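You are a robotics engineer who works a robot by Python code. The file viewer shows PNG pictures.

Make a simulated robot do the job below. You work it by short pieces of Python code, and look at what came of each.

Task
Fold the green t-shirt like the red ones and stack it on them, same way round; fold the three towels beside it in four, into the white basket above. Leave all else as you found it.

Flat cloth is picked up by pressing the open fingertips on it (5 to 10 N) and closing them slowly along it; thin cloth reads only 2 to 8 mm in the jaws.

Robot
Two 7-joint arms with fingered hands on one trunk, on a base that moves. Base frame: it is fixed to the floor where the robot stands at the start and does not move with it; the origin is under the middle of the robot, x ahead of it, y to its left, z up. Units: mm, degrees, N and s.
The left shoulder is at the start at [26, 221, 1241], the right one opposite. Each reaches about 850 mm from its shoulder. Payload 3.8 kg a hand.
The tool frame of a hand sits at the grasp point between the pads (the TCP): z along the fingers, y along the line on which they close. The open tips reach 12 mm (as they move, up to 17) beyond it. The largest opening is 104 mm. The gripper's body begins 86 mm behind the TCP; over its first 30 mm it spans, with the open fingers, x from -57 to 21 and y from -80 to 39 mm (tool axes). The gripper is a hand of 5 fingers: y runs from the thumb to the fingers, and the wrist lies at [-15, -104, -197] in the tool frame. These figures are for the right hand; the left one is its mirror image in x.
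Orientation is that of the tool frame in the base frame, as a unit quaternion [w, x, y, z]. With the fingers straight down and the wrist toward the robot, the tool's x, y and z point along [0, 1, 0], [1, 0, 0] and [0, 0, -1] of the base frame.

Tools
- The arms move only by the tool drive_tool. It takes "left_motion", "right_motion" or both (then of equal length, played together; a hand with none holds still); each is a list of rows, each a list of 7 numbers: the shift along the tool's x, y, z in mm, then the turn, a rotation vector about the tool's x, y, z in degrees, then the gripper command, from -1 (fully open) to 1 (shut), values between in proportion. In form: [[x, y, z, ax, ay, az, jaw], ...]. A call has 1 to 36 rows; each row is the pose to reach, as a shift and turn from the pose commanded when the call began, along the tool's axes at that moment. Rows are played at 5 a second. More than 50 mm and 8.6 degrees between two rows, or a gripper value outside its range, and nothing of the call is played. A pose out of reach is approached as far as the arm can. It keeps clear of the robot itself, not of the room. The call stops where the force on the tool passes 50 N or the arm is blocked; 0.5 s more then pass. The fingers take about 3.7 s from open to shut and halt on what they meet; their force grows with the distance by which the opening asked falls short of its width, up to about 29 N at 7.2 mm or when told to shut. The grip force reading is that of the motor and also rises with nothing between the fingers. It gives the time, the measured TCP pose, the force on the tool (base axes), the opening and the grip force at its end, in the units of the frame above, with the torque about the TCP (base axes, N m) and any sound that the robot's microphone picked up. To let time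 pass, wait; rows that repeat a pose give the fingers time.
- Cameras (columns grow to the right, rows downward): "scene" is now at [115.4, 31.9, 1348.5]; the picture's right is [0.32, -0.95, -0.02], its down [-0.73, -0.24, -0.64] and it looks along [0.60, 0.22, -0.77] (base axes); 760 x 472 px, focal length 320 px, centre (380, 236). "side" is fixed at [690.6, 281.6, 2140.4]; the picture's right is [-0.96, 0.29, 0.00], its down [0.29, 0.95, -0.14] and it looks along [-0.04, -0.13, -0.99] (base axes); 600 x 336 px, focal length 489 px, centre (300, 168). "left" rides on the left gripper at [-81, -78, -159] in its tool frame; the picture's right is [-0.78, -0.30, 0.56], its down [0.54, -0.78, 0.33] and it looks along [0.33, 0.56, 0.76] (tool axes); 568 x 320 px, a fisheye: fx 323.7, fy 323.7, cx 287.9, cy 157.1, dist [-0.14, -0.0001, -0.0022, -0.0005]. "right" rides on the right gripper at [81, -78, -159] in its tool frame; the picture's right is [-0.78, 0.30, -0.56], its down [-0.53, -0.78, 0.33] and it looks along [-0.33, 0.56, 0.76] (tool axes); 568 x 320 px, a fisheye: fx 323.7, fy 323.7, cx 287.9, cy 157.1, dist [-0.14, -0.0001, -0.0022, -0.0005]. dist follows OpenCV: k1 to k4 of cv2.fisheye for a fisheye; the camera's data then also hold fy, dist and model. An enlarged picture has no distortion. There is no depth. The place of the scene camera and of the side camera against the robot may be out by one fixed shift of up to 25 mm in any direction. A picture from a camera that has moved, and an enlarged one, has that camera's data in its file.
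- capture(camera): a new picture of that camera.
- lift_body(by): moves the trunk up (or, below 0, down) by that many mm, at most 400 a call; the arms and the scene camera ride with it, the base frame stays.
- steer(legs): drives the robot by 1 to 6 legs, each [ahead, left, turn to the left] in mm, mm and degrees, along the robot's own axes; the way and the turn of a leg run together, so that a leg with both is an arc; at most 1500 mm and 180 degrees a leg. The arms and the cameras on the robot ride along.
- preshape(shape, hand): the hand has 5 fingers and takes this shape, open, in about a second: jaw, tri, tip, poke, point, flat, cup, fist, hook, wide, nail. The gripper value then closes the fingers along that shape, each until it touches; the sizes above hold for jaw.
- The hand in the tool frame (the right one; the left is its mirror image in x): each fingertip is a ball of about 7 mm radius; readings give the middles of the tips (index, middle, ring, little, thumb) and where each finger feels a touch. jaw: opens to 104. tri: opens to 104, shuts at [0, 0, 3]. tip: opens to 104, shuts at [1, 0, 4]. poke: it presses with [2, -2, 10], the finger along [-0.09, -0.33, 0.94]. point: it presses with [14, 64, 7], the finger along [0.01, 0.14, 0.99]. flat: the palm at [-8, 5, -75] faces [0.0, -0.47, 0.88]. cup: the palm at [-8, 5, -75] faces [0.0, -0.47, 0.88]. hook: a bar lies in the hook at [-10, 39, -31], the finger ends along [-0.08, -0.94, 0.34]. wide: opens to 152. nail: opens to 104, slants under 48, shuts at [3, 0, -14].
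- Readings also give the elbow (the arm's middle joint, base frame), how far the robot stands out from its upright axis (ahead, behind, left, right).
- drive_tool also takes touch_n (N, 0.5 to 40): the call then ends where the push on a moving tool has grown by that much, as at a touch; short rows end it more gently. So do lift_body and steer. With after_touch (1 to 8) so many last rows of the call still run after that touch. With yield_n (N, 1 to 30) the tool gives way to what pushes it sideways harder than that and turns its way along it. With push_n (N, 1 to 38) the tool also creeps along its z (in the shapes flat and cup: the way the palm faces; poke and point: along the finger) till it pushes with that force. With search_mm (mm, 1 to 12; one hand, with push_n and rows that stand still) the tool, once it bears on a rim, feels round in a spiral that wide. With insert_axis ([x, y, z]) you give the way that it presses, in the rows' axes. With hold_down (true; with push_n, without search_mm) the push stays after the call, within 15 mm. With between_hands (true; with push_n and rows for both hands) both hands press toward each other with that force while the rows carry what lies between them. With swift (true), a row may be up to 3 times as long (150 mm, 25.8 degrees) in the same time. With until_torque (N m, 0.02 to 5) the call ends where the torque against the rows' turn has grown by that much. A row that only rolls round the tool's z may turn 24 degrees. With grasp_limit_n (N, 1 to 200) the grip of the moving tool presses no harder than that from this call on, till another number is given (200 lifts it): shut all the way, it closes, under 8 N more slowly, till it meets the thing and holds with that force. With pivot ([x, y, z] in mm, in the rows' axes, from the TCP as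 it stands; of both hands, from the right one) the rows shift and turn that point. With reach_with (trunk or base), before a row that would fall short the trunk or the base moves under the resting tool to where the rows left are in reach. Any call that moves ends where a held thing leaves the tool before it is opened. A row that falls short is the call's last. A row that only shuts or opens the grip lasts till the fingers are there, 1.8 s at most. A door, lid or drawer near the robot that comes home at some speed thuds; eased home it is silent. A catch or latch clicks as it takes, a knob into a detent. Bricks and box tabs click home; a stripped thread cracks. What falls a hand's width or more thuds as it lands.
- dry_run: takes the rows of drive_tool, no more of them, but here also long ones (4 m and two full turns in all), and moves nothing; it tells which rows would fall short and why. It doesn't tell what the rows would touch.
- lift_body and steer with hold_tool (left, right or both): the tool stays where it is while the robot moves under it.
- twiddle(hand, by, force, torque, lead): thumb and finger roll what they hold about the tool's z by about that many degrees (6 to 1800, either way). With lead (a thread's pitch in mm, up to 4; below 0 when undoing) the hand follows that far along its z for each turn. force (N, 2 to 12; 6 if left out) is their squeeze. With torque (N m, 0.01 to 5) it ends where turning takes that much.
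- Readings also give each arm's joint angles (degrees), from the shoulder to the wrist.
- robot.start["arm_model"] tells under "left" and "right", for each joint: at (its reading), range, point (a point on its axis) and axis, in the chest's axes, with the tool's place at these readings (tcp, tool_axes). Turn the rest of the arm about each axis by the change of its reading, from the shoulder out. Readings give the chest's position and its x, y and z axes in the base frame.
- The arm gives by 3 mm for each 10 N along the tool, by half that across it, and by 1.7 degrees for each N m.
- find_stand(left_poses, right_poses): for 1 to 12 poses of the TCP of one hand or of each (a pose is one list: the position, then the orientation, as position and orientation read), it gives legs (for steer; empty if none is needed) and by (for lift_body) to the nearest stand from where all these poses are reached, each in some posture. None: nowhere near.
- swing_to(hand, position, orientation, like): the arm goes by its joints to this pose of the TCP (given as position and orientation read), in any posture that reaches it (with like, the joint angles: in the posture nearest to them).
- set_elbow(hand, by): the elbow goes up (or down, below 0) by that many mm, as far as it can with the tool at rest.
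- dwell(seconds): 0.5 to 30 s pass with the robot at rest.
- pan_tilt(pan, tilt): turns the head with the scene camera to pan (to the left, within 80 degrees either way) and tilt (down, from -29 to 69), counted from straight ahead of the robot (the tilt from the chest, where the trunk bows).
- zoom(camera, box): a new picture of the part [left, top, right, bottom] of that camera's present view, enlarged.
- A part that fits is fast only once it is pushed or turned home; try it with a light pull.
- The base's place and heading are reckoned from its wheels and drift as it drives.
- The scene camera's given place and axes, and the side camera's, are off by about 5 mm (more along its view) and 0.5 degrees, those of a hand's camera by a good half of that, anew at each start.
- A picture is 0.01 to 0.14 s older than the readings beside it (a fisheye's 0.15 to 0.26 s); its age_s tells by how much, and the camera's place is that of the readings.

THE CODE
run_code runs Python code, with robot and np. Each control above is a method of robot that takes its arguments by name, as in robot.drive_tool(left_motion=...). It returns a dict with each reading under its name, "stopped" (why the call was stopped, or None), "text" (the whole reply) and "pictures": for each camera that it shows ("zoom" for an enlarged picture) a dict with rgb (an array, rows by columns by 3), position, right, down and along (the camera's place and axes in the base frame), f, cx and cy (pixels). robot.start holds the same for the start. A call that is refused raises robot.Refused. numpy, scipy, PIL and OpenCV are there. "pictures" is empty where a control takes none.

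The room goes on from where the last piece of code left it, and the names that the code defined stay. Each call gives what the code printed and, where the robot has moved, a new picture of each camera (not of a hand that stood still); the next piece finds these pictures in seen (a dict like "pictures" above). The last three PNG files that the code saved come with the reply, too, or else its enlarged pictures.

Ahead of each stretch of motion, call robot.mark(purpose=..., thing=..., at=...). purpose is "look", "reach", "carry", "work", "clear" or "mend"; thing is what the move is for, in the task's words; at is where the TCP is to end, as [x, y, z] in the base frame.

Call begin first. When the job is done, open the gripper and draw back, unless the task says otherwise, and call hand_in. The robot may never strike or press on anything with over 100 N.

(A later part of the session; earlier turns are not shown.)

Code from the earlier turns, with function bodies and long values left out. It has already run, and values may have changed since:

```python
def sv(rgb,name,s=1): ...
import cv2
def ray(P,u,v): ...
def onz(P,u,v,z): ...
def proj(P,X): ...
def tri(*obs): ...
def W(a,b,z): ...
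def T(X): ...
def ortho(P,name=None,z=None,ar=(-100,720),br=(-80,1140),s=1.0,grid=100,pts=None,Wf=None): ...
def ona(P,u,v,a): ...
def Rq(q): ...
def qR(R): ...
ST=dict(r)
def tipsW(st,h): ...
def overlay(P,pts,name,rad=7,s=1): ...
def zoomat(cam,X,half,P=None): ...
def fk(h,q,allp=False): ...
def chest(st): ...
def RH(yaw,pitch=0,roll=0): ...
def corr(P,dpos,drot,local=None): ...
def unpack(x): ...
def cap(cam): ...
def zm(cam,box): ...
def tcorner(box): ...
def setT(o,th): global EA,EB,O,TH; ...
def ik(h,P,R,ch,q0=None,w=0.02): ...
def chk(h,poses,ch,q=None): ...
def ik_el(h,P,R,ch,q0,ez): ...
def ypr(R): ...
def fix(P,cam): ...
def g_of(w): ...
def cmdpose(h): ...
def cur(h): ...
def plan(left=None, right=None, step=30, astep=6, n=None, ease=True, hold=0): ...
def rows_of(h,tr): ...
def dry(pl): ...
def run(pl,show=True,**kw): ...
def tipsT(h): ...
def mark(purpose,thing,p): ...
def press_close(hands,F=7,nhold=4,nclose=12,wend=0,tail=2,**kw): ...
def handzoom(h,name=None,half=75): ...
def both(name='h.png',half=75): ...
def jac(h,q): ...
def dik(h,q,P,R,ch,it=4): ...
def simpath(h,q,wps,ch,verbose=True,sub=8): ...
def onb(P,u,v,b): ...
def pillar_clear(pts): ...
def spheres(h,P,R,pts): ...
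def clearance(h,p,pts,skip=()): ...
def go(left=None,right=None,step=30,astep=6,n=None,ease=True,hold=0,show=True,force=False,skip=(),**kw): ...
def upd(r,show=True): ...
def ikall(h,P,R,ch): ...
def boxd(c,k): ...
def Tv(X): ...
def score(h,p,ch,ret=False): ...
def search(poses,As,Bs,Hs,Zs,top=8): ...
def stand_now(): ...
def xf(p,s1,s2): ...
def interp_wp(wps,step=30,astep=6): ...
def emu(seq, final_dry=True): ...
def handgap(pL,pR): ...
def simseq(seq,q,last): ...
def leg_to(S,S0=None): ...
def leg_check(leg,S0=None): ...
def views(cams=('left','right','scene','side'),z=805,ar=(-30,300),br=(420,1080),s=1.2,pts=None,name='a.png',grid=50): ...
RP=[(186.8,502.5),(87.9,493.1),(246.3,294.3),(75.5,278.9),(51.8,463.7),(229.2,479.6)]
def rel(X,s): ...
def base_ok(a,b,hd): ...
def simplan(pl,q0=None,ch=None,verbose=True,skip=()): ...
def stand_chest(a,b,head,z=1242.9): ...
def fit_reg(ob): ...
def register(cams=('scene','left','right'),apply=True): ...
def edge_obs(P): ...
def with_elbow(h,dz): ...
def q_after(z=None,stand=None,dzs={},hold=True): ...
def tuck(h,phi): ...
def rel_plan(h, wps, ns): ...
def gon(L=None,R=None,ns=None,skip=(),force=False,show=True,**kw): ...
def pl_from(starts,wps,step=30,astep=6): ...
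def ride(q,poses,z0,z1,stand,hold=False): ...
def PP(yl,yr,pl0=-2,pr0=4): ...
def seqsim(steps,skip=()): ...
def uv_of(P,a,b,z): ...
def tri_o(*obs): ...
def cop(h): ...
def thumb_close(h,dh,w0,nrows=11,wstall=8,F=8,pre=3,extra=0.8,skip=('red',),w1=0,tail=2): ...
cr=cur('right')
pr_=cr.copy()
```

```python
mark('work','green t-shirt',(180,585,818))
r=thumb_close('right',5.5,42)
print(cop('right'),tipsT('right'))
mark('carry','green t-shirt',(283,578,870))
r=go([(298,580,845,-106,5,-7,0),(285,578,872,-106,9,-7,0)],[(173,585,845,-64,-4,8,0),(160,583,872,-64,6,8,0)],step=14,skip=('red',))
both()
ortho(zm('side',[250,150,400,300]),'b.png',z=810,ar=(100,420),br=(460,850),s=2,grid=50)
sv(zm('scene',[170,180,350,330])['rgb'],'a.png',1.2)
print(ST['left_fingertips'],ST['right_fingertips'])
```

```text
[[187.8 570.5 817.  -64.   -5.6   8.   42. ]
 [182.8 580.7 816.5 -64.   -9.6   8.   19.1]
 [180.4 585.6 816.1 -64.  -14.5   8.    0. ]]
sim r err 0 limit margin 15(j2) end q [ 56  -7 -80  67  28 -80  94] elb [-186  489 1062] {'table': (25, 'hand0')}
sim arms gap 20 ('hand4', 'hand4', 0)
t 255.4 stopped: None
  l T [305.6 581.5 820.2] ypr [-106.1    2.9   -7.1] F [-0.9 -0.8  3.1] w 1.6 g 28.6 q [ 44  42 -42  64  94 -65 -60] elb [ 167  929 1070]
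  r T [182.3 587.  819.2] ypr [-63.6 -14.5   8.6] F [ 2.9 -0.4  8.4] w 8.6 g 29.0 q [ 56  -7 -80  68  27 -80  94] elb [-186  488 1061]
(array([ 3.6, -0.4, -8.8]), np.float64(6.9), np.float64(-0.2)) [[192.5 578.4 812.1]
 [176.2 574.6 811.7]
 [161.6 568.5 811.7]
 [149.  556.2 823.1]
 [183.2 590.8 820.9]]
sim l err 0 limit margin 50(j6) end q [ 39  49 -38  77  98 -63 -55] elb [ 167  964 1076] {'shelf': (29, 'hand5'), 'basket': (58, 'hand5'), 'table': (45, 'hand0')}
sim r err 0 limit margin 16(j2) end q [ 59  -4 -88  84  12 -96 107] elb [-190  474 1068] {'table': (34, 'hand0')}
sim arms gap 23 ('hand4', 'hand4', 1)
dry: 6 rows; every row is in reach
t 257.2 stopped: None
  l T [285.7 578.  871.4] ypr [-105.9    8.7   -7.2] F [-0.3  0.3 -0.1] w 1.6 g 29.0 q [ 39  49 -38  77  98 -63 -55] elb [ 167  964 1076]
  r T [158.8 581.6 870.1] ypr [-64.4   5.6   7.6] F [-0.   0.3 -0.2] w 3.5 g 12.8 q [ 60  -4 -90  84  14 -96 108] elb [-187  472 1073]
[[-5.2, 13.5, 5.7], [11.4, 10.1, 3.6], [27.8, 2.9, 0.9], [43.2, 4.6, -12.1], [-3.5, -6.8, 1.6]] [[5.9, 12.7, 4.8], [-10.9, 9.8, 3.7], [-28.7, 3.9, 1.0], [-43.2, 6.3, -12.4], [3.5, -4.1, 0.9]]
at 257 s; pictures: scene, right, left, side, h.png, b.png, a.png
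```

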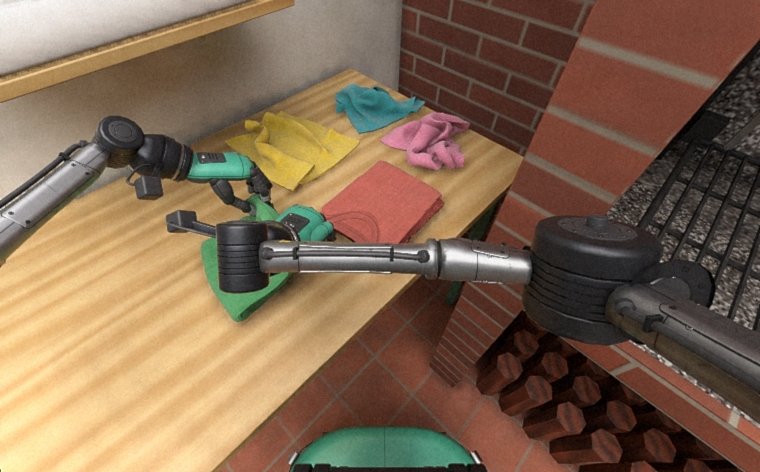

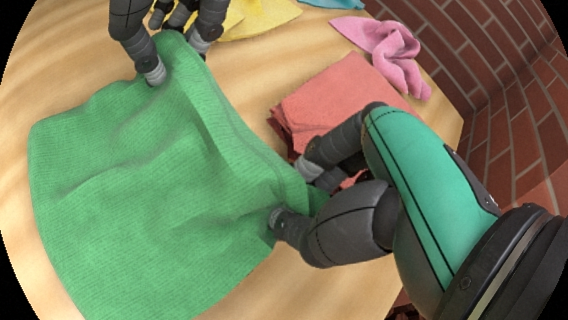

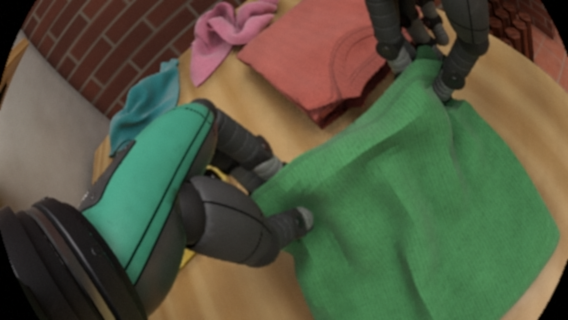

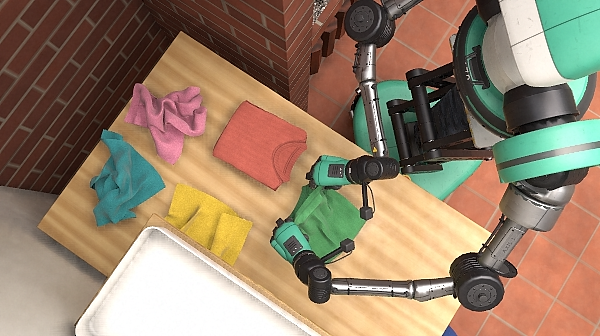

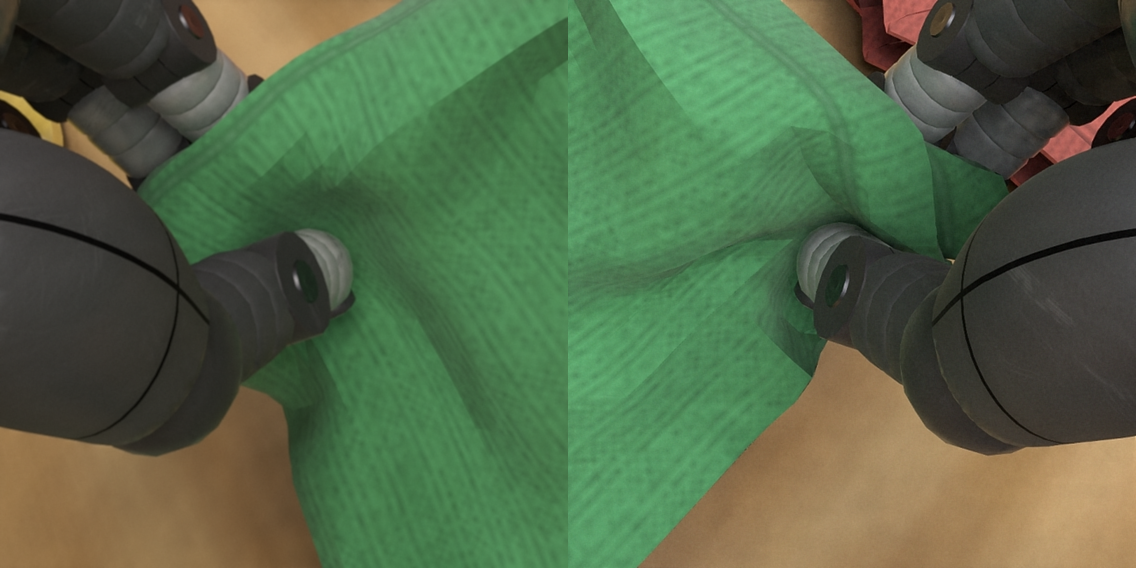

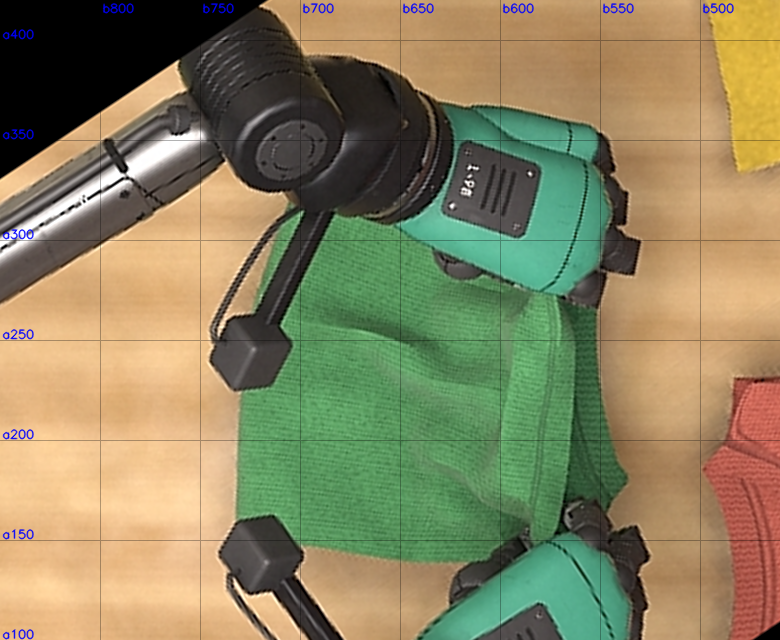

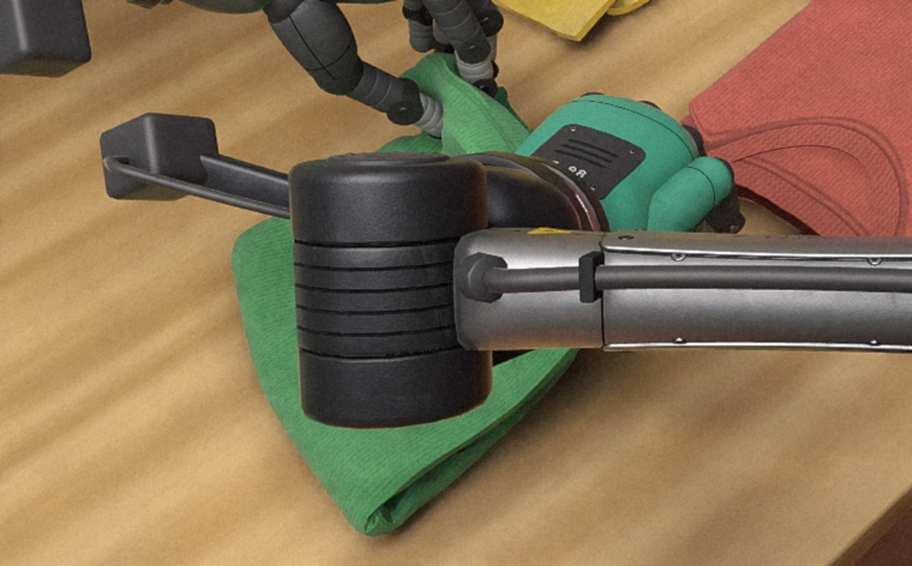

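```python
sv(zm('scene',[225,240,335,325])['rgb'],'a.png',1.2)
sv(np.hstack([zm('left',[340,20,480,160])['rgb'],zm('right',[120,20,240,140])['rgb']]),'h.png')
sv(zm('side',[285,160,355,225])['rgb'],'b.png',1.6)
print(ST['right_width'],ST['right_grasp_force'])
```

```text
3.5 12.8
at 257 s; pictures: a.png, h.png, b.png
```

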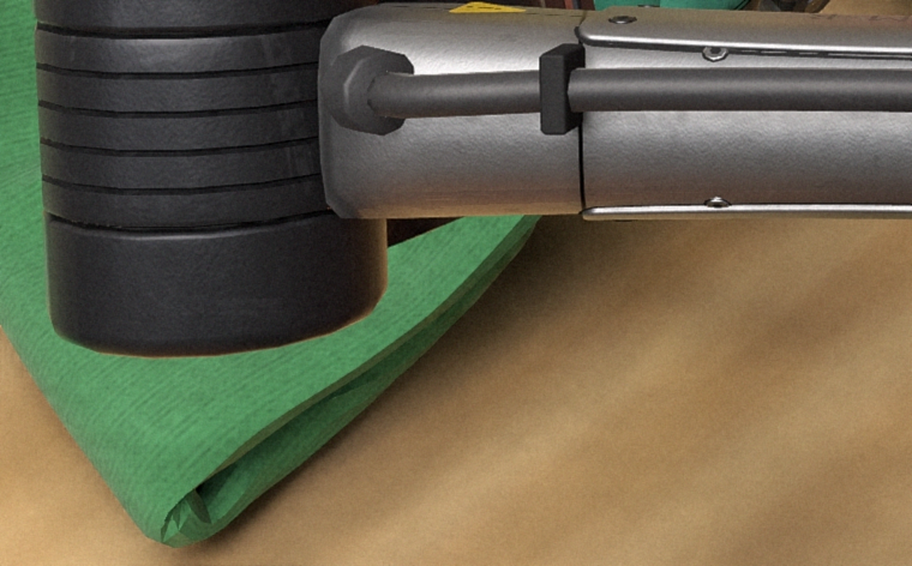

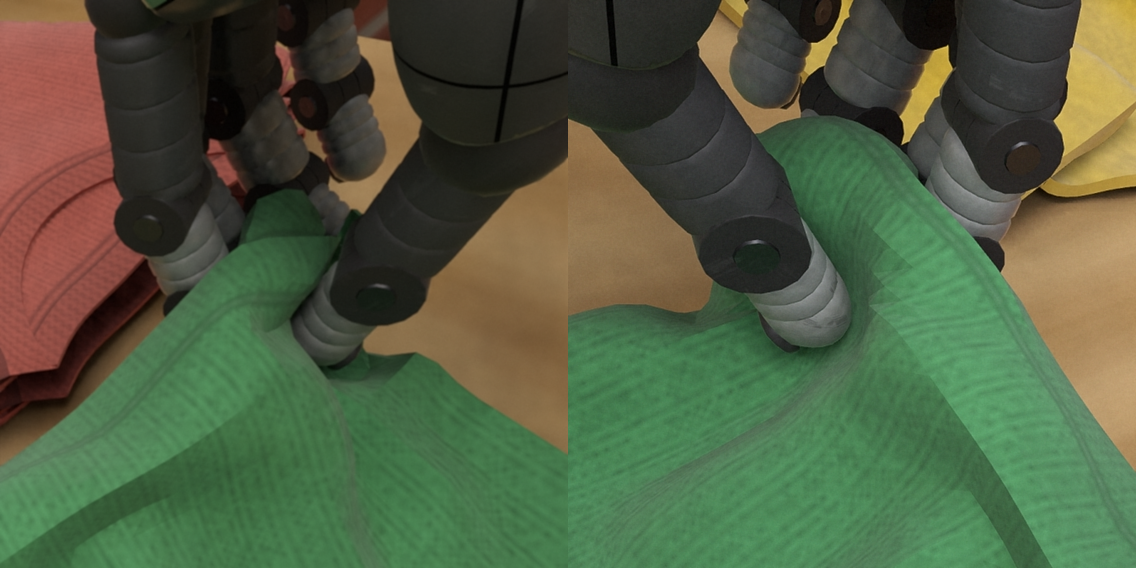

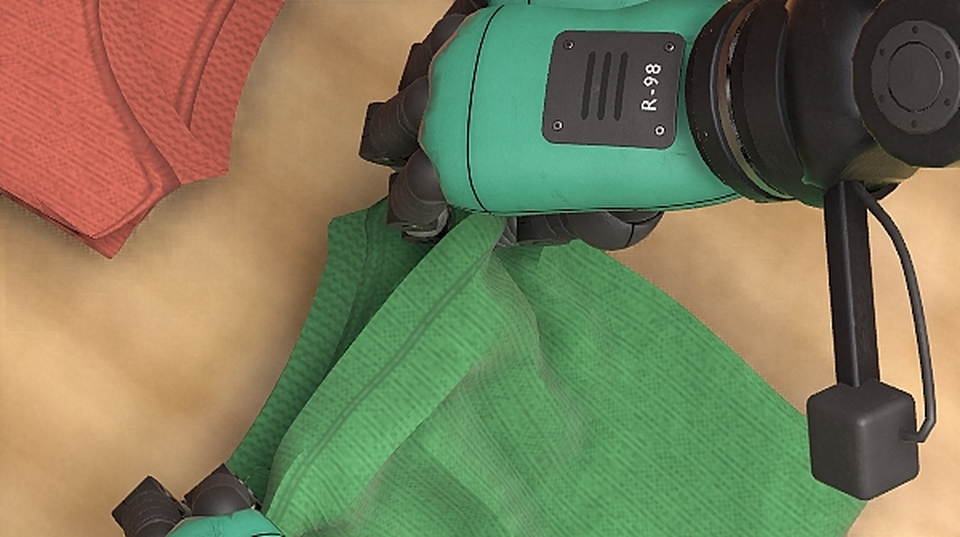

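```python
mark('carry','green t-shirt',(255,572,965))
r=go([(266,577,915,-105,17,-7,0),(255,572,965,-104,25,-7,0)],[(141,579,915,-63,15,8,0),(130,570,965,-62,25,8,0)],step=20,skip=('red',))
both()
ortho(zm('side',[250,130,420,300]),'b.png',z=880,ar=(50,370),br=(460,850),s=2,grid=50)
sv(zm('scene',[150,120,370,330])['rgb'],'a.png',1.2)
print(ST['left_fingertips'],ST['right_fingertips'])
```

```text
sim l err 0 limit margin 49(j4) end q [ 27  57 -26  95 111 -53 -52] elb [ 158 1019 1087] {'shelf': (21, 'hand5'), 'basket': (44, 'hand5')}
sim r err 0 limit margin 2(j6) end q [  68   -2  -95  100    4 -113  111] elb [-182  449 1105] {'pillar': (54, 'upper')}
sim arms gap 37 ('hand4', 'hand4', 0)
dry: 7 rows; every row is in reach
t 259.1 stopped: None
  l T [255.3 573.  964.8] ypr [-104.    25.    -7.1] F [-0.1  0.5 -0.4] w 1.6 g 29.0 q [ 28  58 -26  95 112 -53 -53] elb [ 158 1020 1089]
  r T [130.  570.3 964.2] ypr [-62.   24.9   7.8] F [-0.2  0.2 -0.7] w 2.7 g 13.0 q [  68   -2  -95  100    4 -113  111] elb [-182  449 1104]
[[-5.2, 13.5, 5.7], [10.7, 9.7, 4.5], [27.8, 2.9, 0.9], [43.2, 4.6, -12.1], [-4.0, -6.0, 1.5]] [[8.1, 12.2, 5.2], [-12.0, 9.2, 4.2], [-28.2, 2.9, 0.8], [-42.7, 5.2, -12.0], [3.2, -2.8, 0.9]]
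at 260 s; pictures: scene, right, left, side, h.png, b.png, a.png
```

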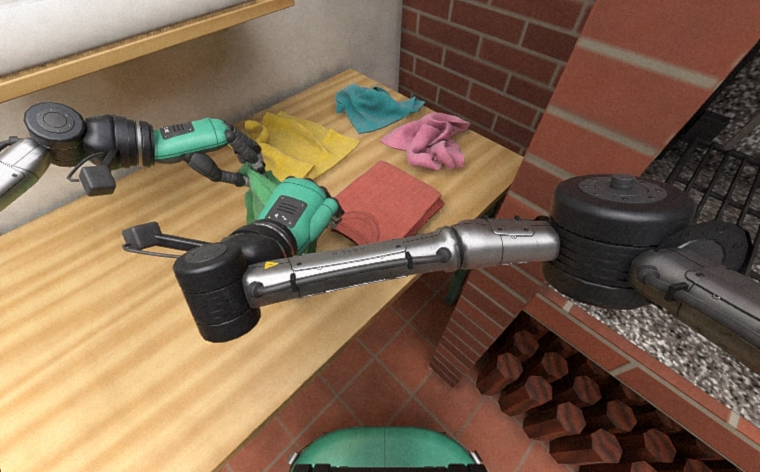

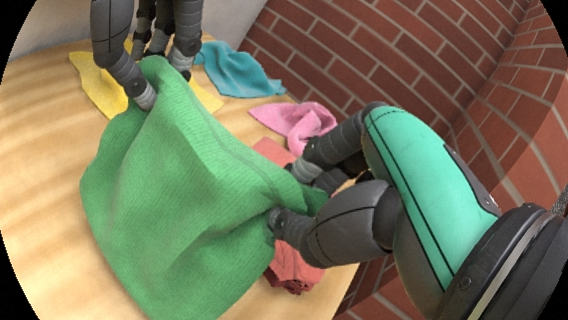

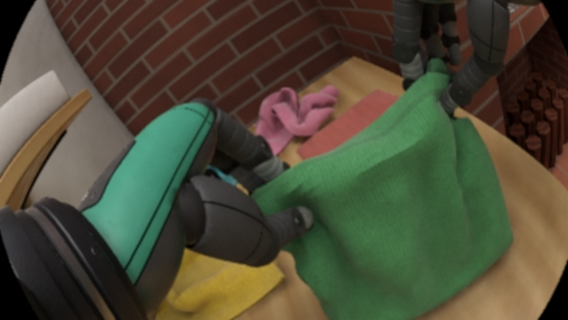

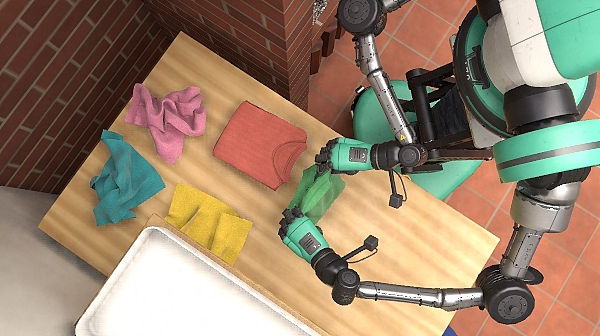

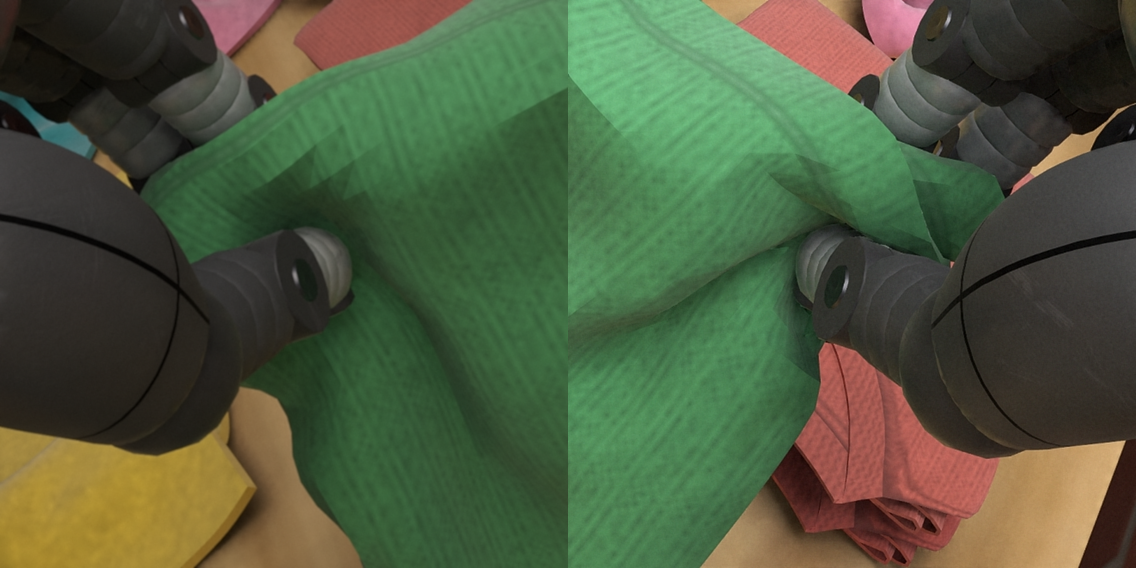

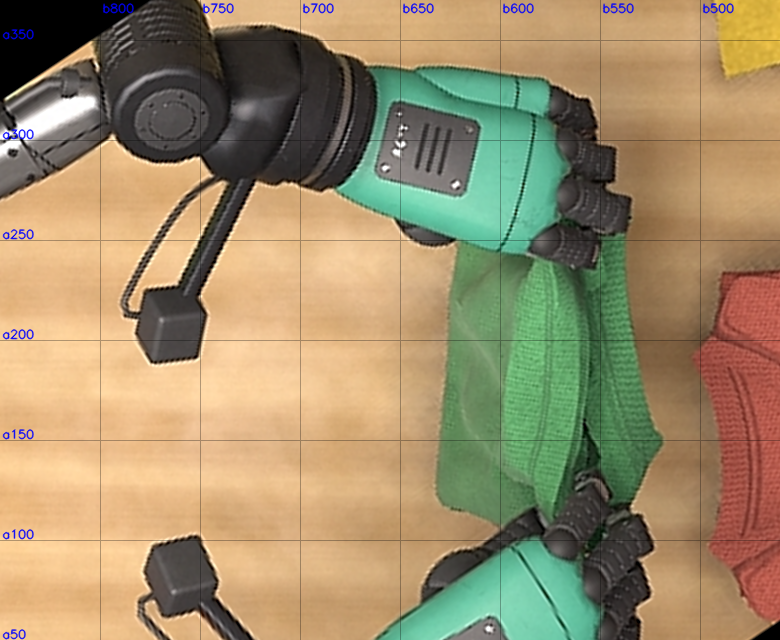

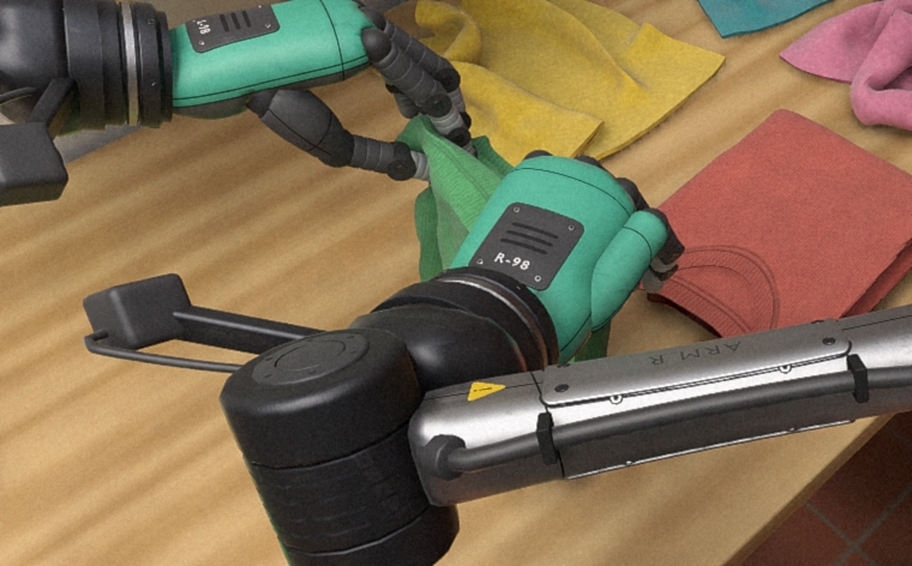

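```python
u=np.array([-0.11,0.994]); nrm=np.array([0.994,0.11]); C0=np.array([161,287.])
def pair(s,z,p,w=0,off=0,half=62.5,yl=-98,yr=-56):
    c=C0+u*s+nrm*off
    l=c+nrm*half; r_=c-nrm*half
    return (l[0],l[1],z,yl,p,-7,w),(r_[0],r_[1],z,yr,p,8,w)
Lc=[(245,545,1025,-103,32,-7,0),(232,450,1048,-101,37,-7,0),pair(10,1045,40)[0]]
Rc=[(120,540,1025,-61,32,8,0),(107,441,1048,-59,37,8,0),pair(10,1045,40)[1]]
Ld=[pair(10,1005,40)[0],pair(90,945,40)[0],pair(172,866,38)[0]]; Rd=[pair(10,1005,40)[1],pair(90,945,40)[1],pair(172,866,38)[1]]
for dz in (-70,-100):
    print('=====',dz); seqsim([('elbow','right',dz),('move',Lc,Rc),('move',Ld,Rd,('red',))])
```

```text
===== -70
-- elbow right
   right 0 [  50.   -2.  -83.  101.  -18. -112.   94.] [-209.3  481.2 1033.2]
-- move 
sim l err 0 limit margin 43(j4) end q [ 57  21 -42  68  94 -37 -42] elb [ 155  808 1080] {'shelf': (21, 'hand5'), 'basket': (41, 'hand5')}
sim r err 0 limit margin 3(j6) end q [ 48  34 -58 112 -16 -77  79] elb [-353  371 1058] {'pillar': (41, 'hand2')}
sim arms gap 56 ('hand4', 'hand4', 0)
-- move 
sim l err 0 limit margin 41(j2) end q [ 22  34 -29  84 108 -35 -69] elb [ 107  952 1002] {'table': (67, 'hand3')}
sim r err 0 limit margin 31(j6) end q [ 30  21 -76 104 -44 -84  97] elb [-349  456  981] {'pillar': (41, 'hand2'), 'table': (67, 'hand3')}
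sim arms gap 63 ('hand4', 'hand4', 9)
===== -100
-- elbow right
   right 0 [  40.   -4.  -76.  101.  -29. -108.   85.] [-227.4  511.7 1003.2]
-- move 
sim l err 0 limit margin 43(j4) end q [ 57  21 -42  68  94 -37 -42] elb [ 155  808 1080] {'shelf': (21, 'hand5'), 'basket': (41, 'hand5')}
sim r err 0 limit margin 3(j6) end q [ 48  34 -58 112 -16 -77  79] elb [-353  370 1059] {'pillar': (41, 'hand2')}
sim arms gap 56 ('hand4', 'hand4', 0)
-- move 
sim l err 0 limit margin 41(j2) end q [ 22  34 -29  84 108 -35 -69] elb [ 107  952 1002] {'table': (67, 'hand3')}
sim r err 0 limit margin 31(j6) end q [ 31  21 -77 104 -44 -84  97] elb [-349  455  982] {'pillar': (41, 'hand2'), 'table': (67, 'hand3')}
sim arms gap 63 ('hand4', 'hand4', 9)
at 260 s; pictures: none, as the robot has not moved
```

```python
Lc=[(240,480,1045,-102,34,-7,0),pair(10,1045,40)[0]]
Rc=[(115,473,1045,-60,34,8,0),pair(10,1045,40)[1]]
for dz in (-60,-100):
    print('=====',dz); seqsim([('elbow','right',dz),('lift',78),('move',Lc,Rc),('move',Ld,Rd,('red',))])
```

```text
===== -60
-- elbow right
   right 0 [  53.   -2.  -85.  101.  -14. -112.   96.] [-204.   473.6 1043.2]
-- lift 78
  ride left e0 [ 27  55 -29  91 111 -54 -53] [ 153 1017 1166]
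  ride right e0 [  50   -1  -84   99  -12 -110   97] [-215  482 1132]
-- move 
sim l err 0 limit margin 35(j2) end q [ 50  12 -37  49 103 -38 -65] elb [ 113  791 1148] {'shelf': (31, 'hand5'), 'basket': (34, 'hand5')}
sim r err 0 limit margin 5(j6) end q [ 58  36 -84 101 -16 -73 102] elb [-353  361 1182] {'pillar': (41, 'hand2')}
sim arms gap 56 ('hand4', 'hand4', 0)
-- move 
sim l err 0 limit margin 30(j2) end q [ 21  22 -26  61 114 -43 -89] elb [  71  910 1065] {'table': (67, 'hand3')}
sim r err 0 limit margin 31(j6) end q [ 39  17 -96  85 -35 -84 118] elb [-314  449 1090] {'pillar': (41, 'hand2'), 'table': (67, 'hand3')}
sim arms gap 63 ('hand4', 'hand4', 9)
===== -100
-- elbow right
   right 0 [  40.   -4.  -76.  101.  -29. -108.   85.] [-227.4  511.7 1003.2]
-- lift 78
  ride left e0 [ 27  55 -29  91 111 -54 -53] [ 153 1017 1166]
  ride right e0 [  38   -3  -75   99  -27 -106   86] [-236  519 1091]
-- move 
sim l err 0 limit margin 35(j2) end q [ 50  12 -37  49 103 -38 -65] elb [ 113  791 1148] {'shelf': (31, 'hand5'), 'basket': (34, 'hand5')}
sim r err 0 limit margin 9(j6) end q [ 44  33 -67 101 -23 -69  92] elb [-364  389 1135] {'pillar': (41, 'hand2')}
sim arms gap 56 ('hand4', 'hand4', 0)
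-- move 
sim l err 0 limit margin 30(j2) end q [ 21  22 -26  61 114 -43 -89] elb [  71  910 1065] {'table': (67, 'hand3')}
sim r err 0 limit margin 37(j6) end q [ 28  17 -81  85 -46 -77 110] elb [-343  480 1060] {'pillar': (41, 'hand2'), 'table': (67, 'hand3')}
sim arms gap 63 ('hand4', 'hand4', 9)
at 260 s; pictures: none, as the robot has not moved
```

```python
mark('carry','green t-shirt',tuple(pair(10,1045,40)[0][:3]))
upd(robot.set_elbow(hand='right',by=-120))
upd(robot.lift_body(by=78))
Lc=[(238,480,1046,-102,34,-7,0),pair(60,1045,39)[0]]
Rc=[(113,473,1046,-60,34,8,0),pair(60,1045,39)[1]]
r=go(Lc,Rc,step=22)
ortho(zm('side',[190,70,360,240]),'b.png',z=835,ar=(0,320),br=(200,560),s=2,grid=50,pts=RP)
sv(zm('scene',[250,60,500,300])['rgb'],'a.png',1.2)
```

```text
t 261.4 stopped: None
  l T [255.2 572.9 964.6] ypr [-104.    25.    -7.1] F [-0.2  0.1 -0.2] w 1.6 g 29.2 q [ 28  58 -26  95 112 -53 -53] elb [ 158 1020 1089]
  r T [130.1 570.1 964.7] ypr [-61.9  25.    8.1] F [-0.1  0.3 -0.7] w 0.5 g 12.8 q [  34   -6  -71  100  -36 -104   80] elb [-243  539  988]
t 263.1 stopped: None
  l T [ 255.4  572.5 1042.2] ypr [-103.9   25.1   -7.1] F [ 0.   0.  -0.1] w 1.6 g 28.9 q [ 21  43 -11  91  96 -66 -50] elb [ 123  989 1118]
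  r T [ 130.1  570.3 1040.9] ypr [-61.7  25.2   8. ] F [-0.4  0.  -0.6] w 0.0 g 12.5 q [  49   -2  -82   98  -16 -108   94] elb [-221  490 1120]
sim l err 0 limit margin 37(j2) end q [ 39  15 -23  68  86 -45 -55] elb [  96  832 1104] {'shelf': (31, 'hand5'), 'basket': (36, 'hand5')}
sim r err 0 limit margin 7(j6) end q [ 54  33 -81 106 -19 -80  98] elb [-349  373 1160] {'pillar': (61, 'hand1')}
sim arms gap 58 ('hand4', 'hand4', 0)
dry: 13 rows; every row is in reach
t 266.5 stopped: None
  l T [ 215.4  353.  1046.2] ypr [-98.2  39.   -6.8] F [-0.3  0.4  0. ] w 1.4 g 28.8 q [ 39  15 -22  68  85 -46 -54] elb [  96  831 1102]
  r T [  91.6  340.2 1046.2] ypr [-56.3  38.8   8.1] F [-0.1  0.1 -0.8] w 0.3 g 12.7 q [ 54  33 -81 107 -18 -80  98] elb [-349  372 1160]
at 267 s; pictures: scene, right, left, side, b.png, a.png
```

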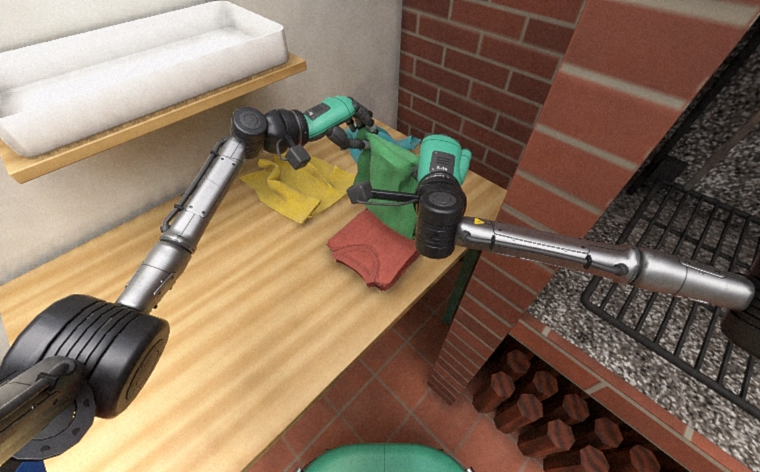

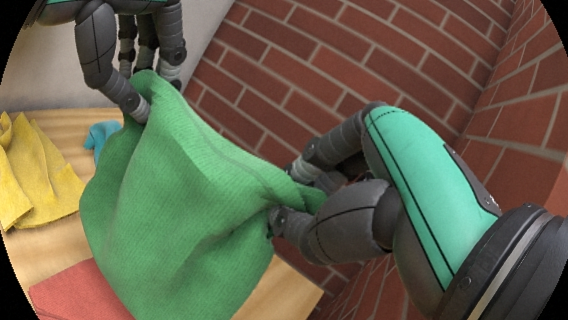

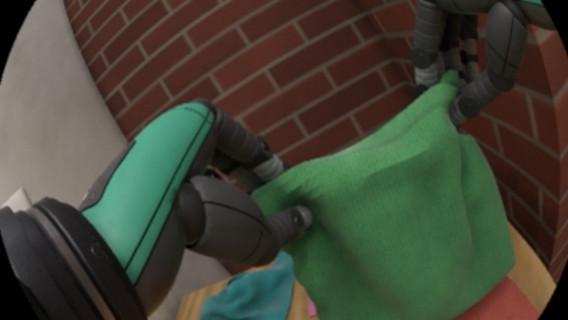

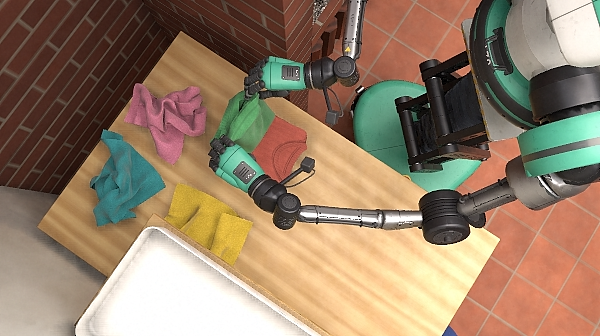

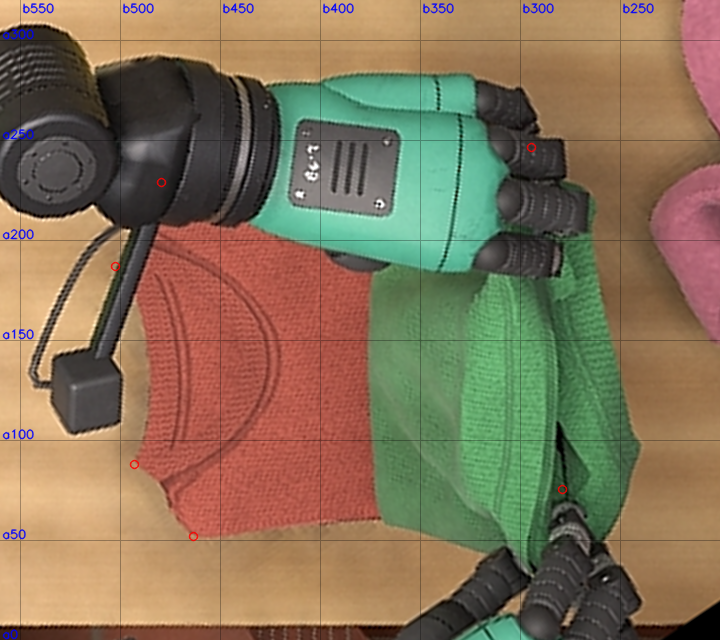

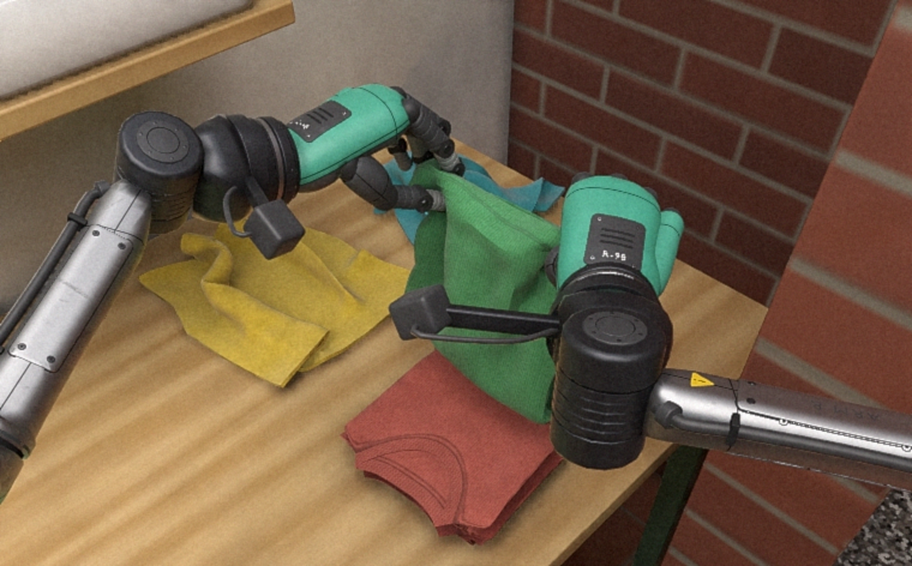

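```python
Pz=zm('scene',[350,170,450,260]); Pd=zm('side',[225,85,305,165]); Pl=zm('left',[380,150,560,320]); Pr=zm('right',[40,150,300,320])
sv(np.hstack([Pz['rgb'],cv2.resize(Pd['rgb'],None,fx=472/336,fy=472/336)]),'a.png'); print(Pz['rgb'].shape,Pd['rgb'].shape)
sv(np.hstack([Pl['rgb'],Pr['rgb']]),'h.png'); print(Pl['rgb'].shape)
```

```text
(472, 760, 3) (336, 600, 3)
(568, 568, 3)
at 267 s; pictures: a.png, h.png
```

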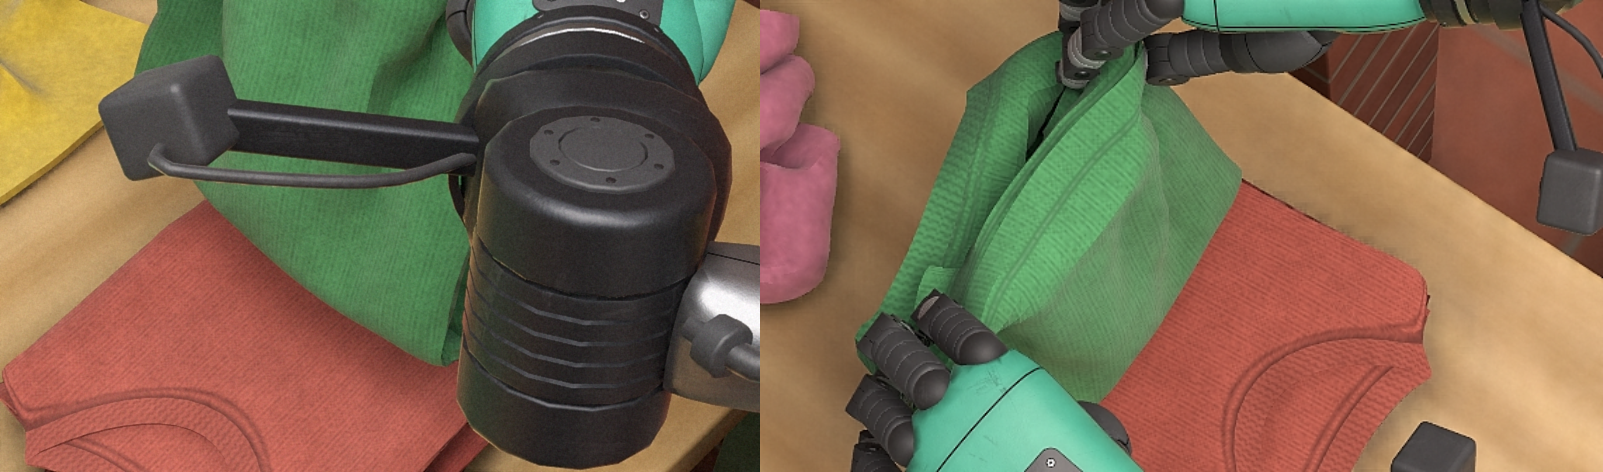

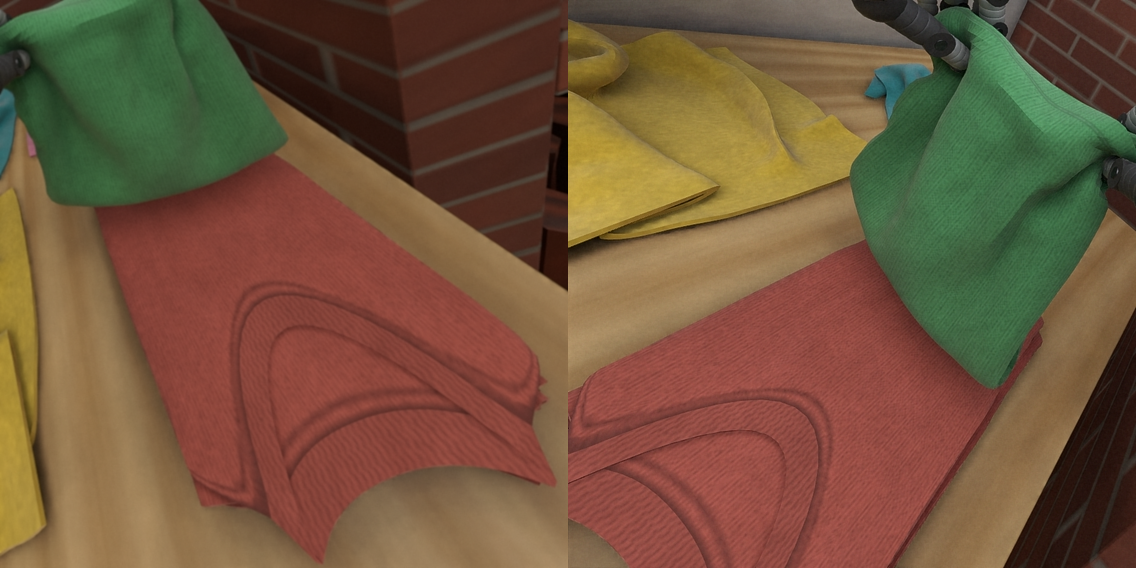

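```python
k=336/472
X,e=tri((Pz,447,366),(Pd,(1240-760)*k,175*k)); print(T(X),e)
X,e=tri((Pl,285,143),(Pr,992-568,388)); print(T(X),e)
X,e=tri((Pz,447,366),(Pd,(1240-760)*k,175*k),(Pl,285,143),(Pr,992-568,388)); print(T(X),e)
X,e=tri((Pl,52,198),(Pr,851-568,178)); print(T(X),e)
X,e=tri((Pl,52,198),(Pr,851-568,178),(Pz,190,185)); print(T(X),e)
```

```text
[ 67.8 375.5 888.6] [2.5 2.5]
[ 75.2 377.6 890.7] [1.3 1.3]
[ 71.3 374.  885. ] [4.3 3.9 2.2 4.4]
[256.2 367.9 912.1] [4. 4.]
[259.3 352.2 877.7] [15.2 18.9 31.2]
at 267 s; pictures: none, as the robot has not moved
```

```python
def pair(s,z,p,w=0,off=-9,half=62.5,yl=-100,yr=-58,sk=3.0,dz=0):
    c=C0+u*s+nrm*off; n2=np.array([np.cos(np.radians(sk)),np.sin(np.radians(sk))])
    l=c+n2*half; r_=c-n2*half
    return (l[0],l[1],z-dz,yl,p,-7,w),(r_[0],r_[1],z+dz,yr,p,8,w)
path=[pair(10,1030,42,dz=3),pair(-28,1003,44,dz=5),pair(-20,990,44,dz=5),pair(20,982,43,dz=5),pair(70,955,42,dz=4)]
Ld=[p[0] for p in path]; Rd=[p[1] for p in path]
for dz in (-60,-100):
    print('=====',dz); seqsim([('elbow','right',dz),('move',Ld[:2],Rd[:2]),('move',Ld[2:],Rd[2:])])
```

```text
===== -60
-- elbow right
   right 0 [ 37.  29. -63. 107. -27. -75.  86.] [-362.8  413.7 1106.9]
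-- move 
sim l err 14 limit margin 20(j2) end q [ 52  -3 -17  28  99 -42 -88] elb [  73  737 1159] {}
sim r err 0 limit margin 37(j4) end q [ 37  30 -63  92 -35 -63  97] elb [-367  408 1111] {'pillar': (26, 'hand2')}
sim arms gap 62 ('hand4', 'hand4', 0)
-- move 
sim l err 14 limit margin 10(j4) end q [ 35   9 -19  50 100 -46 -82] elb [  72  818 1092] {}
sim r err 0 limit margin 42(j6) end q [ 30  26 -68  96 -42 -72  99] elb [-368  442 1081] {'pillar': (26, 'hand2')}
sim arms gap 64 ('hand4', 'hand4', 4)
===== -100
-- elbow right
   right 0 [ 24.  21. -49. 107. -34. -69.  75.] [-366.   462.6 1066.9]
-- move 
sim l err 14 limit margin 20(j2) end q [ 52  -3 -17  28  99 -42 -88] elb [  73  737 1159] {}
sim r err 0 limit margin 37(j4) end q [ 26  23 -47  92 -41 -56  87] elb [-369  450 1075] {'pillar': (26, 'hand2')}
sim arms gap 62 ('hand4', 'hand4', 0)
-- move 
sim l err 14 limit margin 10(j4) end q [ 35   9 -19  50 100 -46 -82] elb [  72  818 1092] {}
sim r err 0 limit margin 42(j2) end q [ 18  19 -53  96 -51 -64  91] elb [-379  491 1049] {'pillar': (26, 'hand2')}
sim arms gap 64 ('hand4', 'hand4', 4)
at 267 s; pictures: none, as the robot has not moved
```

```python
p0=pair(-26,1046,43,dz=5)
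path=[pair(-18,990,44,dz=5),pair(20,982,43,dz=5),pair(70,955,42,dz=4)]
Ld=[p[0] for p in path]; Rd=[p[1] for p in path]
seqsim([('elbow','right',-80),('move',[p0[0]],[p0[1]]),('lift',-48),('move',Ld,Rd)])
```

```text
-- elbow right
   right 0 [ 31.  26. -56. 107. -30. -72.  81.] [-365.4  435.2 1086.9]
-- move 
sim l err 0 limit margin 13(j4) end q [ 63  -4 -14  15  98 -47 -90] elb [  84  716 1207] {}
sim r err 0 limit margin 37(j4) end q [ 34  29 -53  98 -31 -63  85] elb [-369  417 1102] {'pillar': (26, 'hand2')}
sim arms gap 62 ('hand4', 'hand4', 0)
-- lift -48
  ride left e0 [ 56  -1 -19  34  94 -45 -78] [  90  734 1112]
  ride right e0 [ 35  30 -52 101 -31 -64  84] [-369  411 1049]
-- move 
sim l err 0 limit margin 22(j2) end q [ 34  12 -20  66  91 -46 -67] elb [  83  834 1033] {}
sim r err 0 limit margin 38(j4) end q [ 27  25 -59 106 -42 -73  88] elb [-372  447 1019] {'pillar': (26, 'hand2')}
sim arms gap 64 ('hand4', 'hand4', 4)
at 267 s; pictures: none, as the robot has not moved
```

```python
mark('carry','green t-shirt',tuple(pair(172,866,38)[0][:3]))
upd(robot.set_elbow(hand='right',by=-80),False)
upd(robot.lift_body(by=-30),False)
path=[pair(10,1016,42,dz=3),pair(-26,1003,44,dz=5),pair(-18,990,44,dz=5),pair(20,982,43,dz=5),pair(70,955,42,dz=4)]
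Ld=[p[0] for p in path]; Rd=[p[1] for p in path]
r=go(Ld,Rd,step=13)
ortho(zm('side',[190,70,360,240]),'b.png',z=840,ar=(0,320),br=(200,560),s=2,grid=50,pts=RP)
sv(zm('scene',[280,90,520,300])['rgb'],'a.png',1.2)
Pl=zm('left',[330,130,560,320]); Pr=zm('right',[40,120,320,320]); sv(np.hstack([Pl['rgb'],Pr['rgb']]),'h.png')
```

```text
sim l err 0 limit margin 18(j4) end q [ 34   6 -11  60  86 -50 -73] elb [  60  816 1050] {}
sim r err 0 limit margin 25(j2) end q [  5   2 -32 101 -60 -50  71] elb [-369  588  991] {'pillar': (26, 'hand2')}
sim arms gap 63 ('hand4', 'hand4', 0)
dry: 18 rows; every row is in reach
t 274.1 stopped: None
  l T [207.1 358.8 950.3] ypr [-100.    42.1   -7.4] F [-0.1  0.8  0.2] w 1.1 g 28.8 q [ 35  12 -21  60  97 -45 -73] elb [  81  830 1056]
  r T [ 83.  352.7 957.7] ypr [-58.   41.7   8.1] F [ 0.3  0.  -0.1] w 0.5 g 12.7 q [ 12  12 -42 101 -54 -59  78] elb [-377  532  999]
at 275 s; pictures: scene, right, left, side, b.png, a.png, h.png
```

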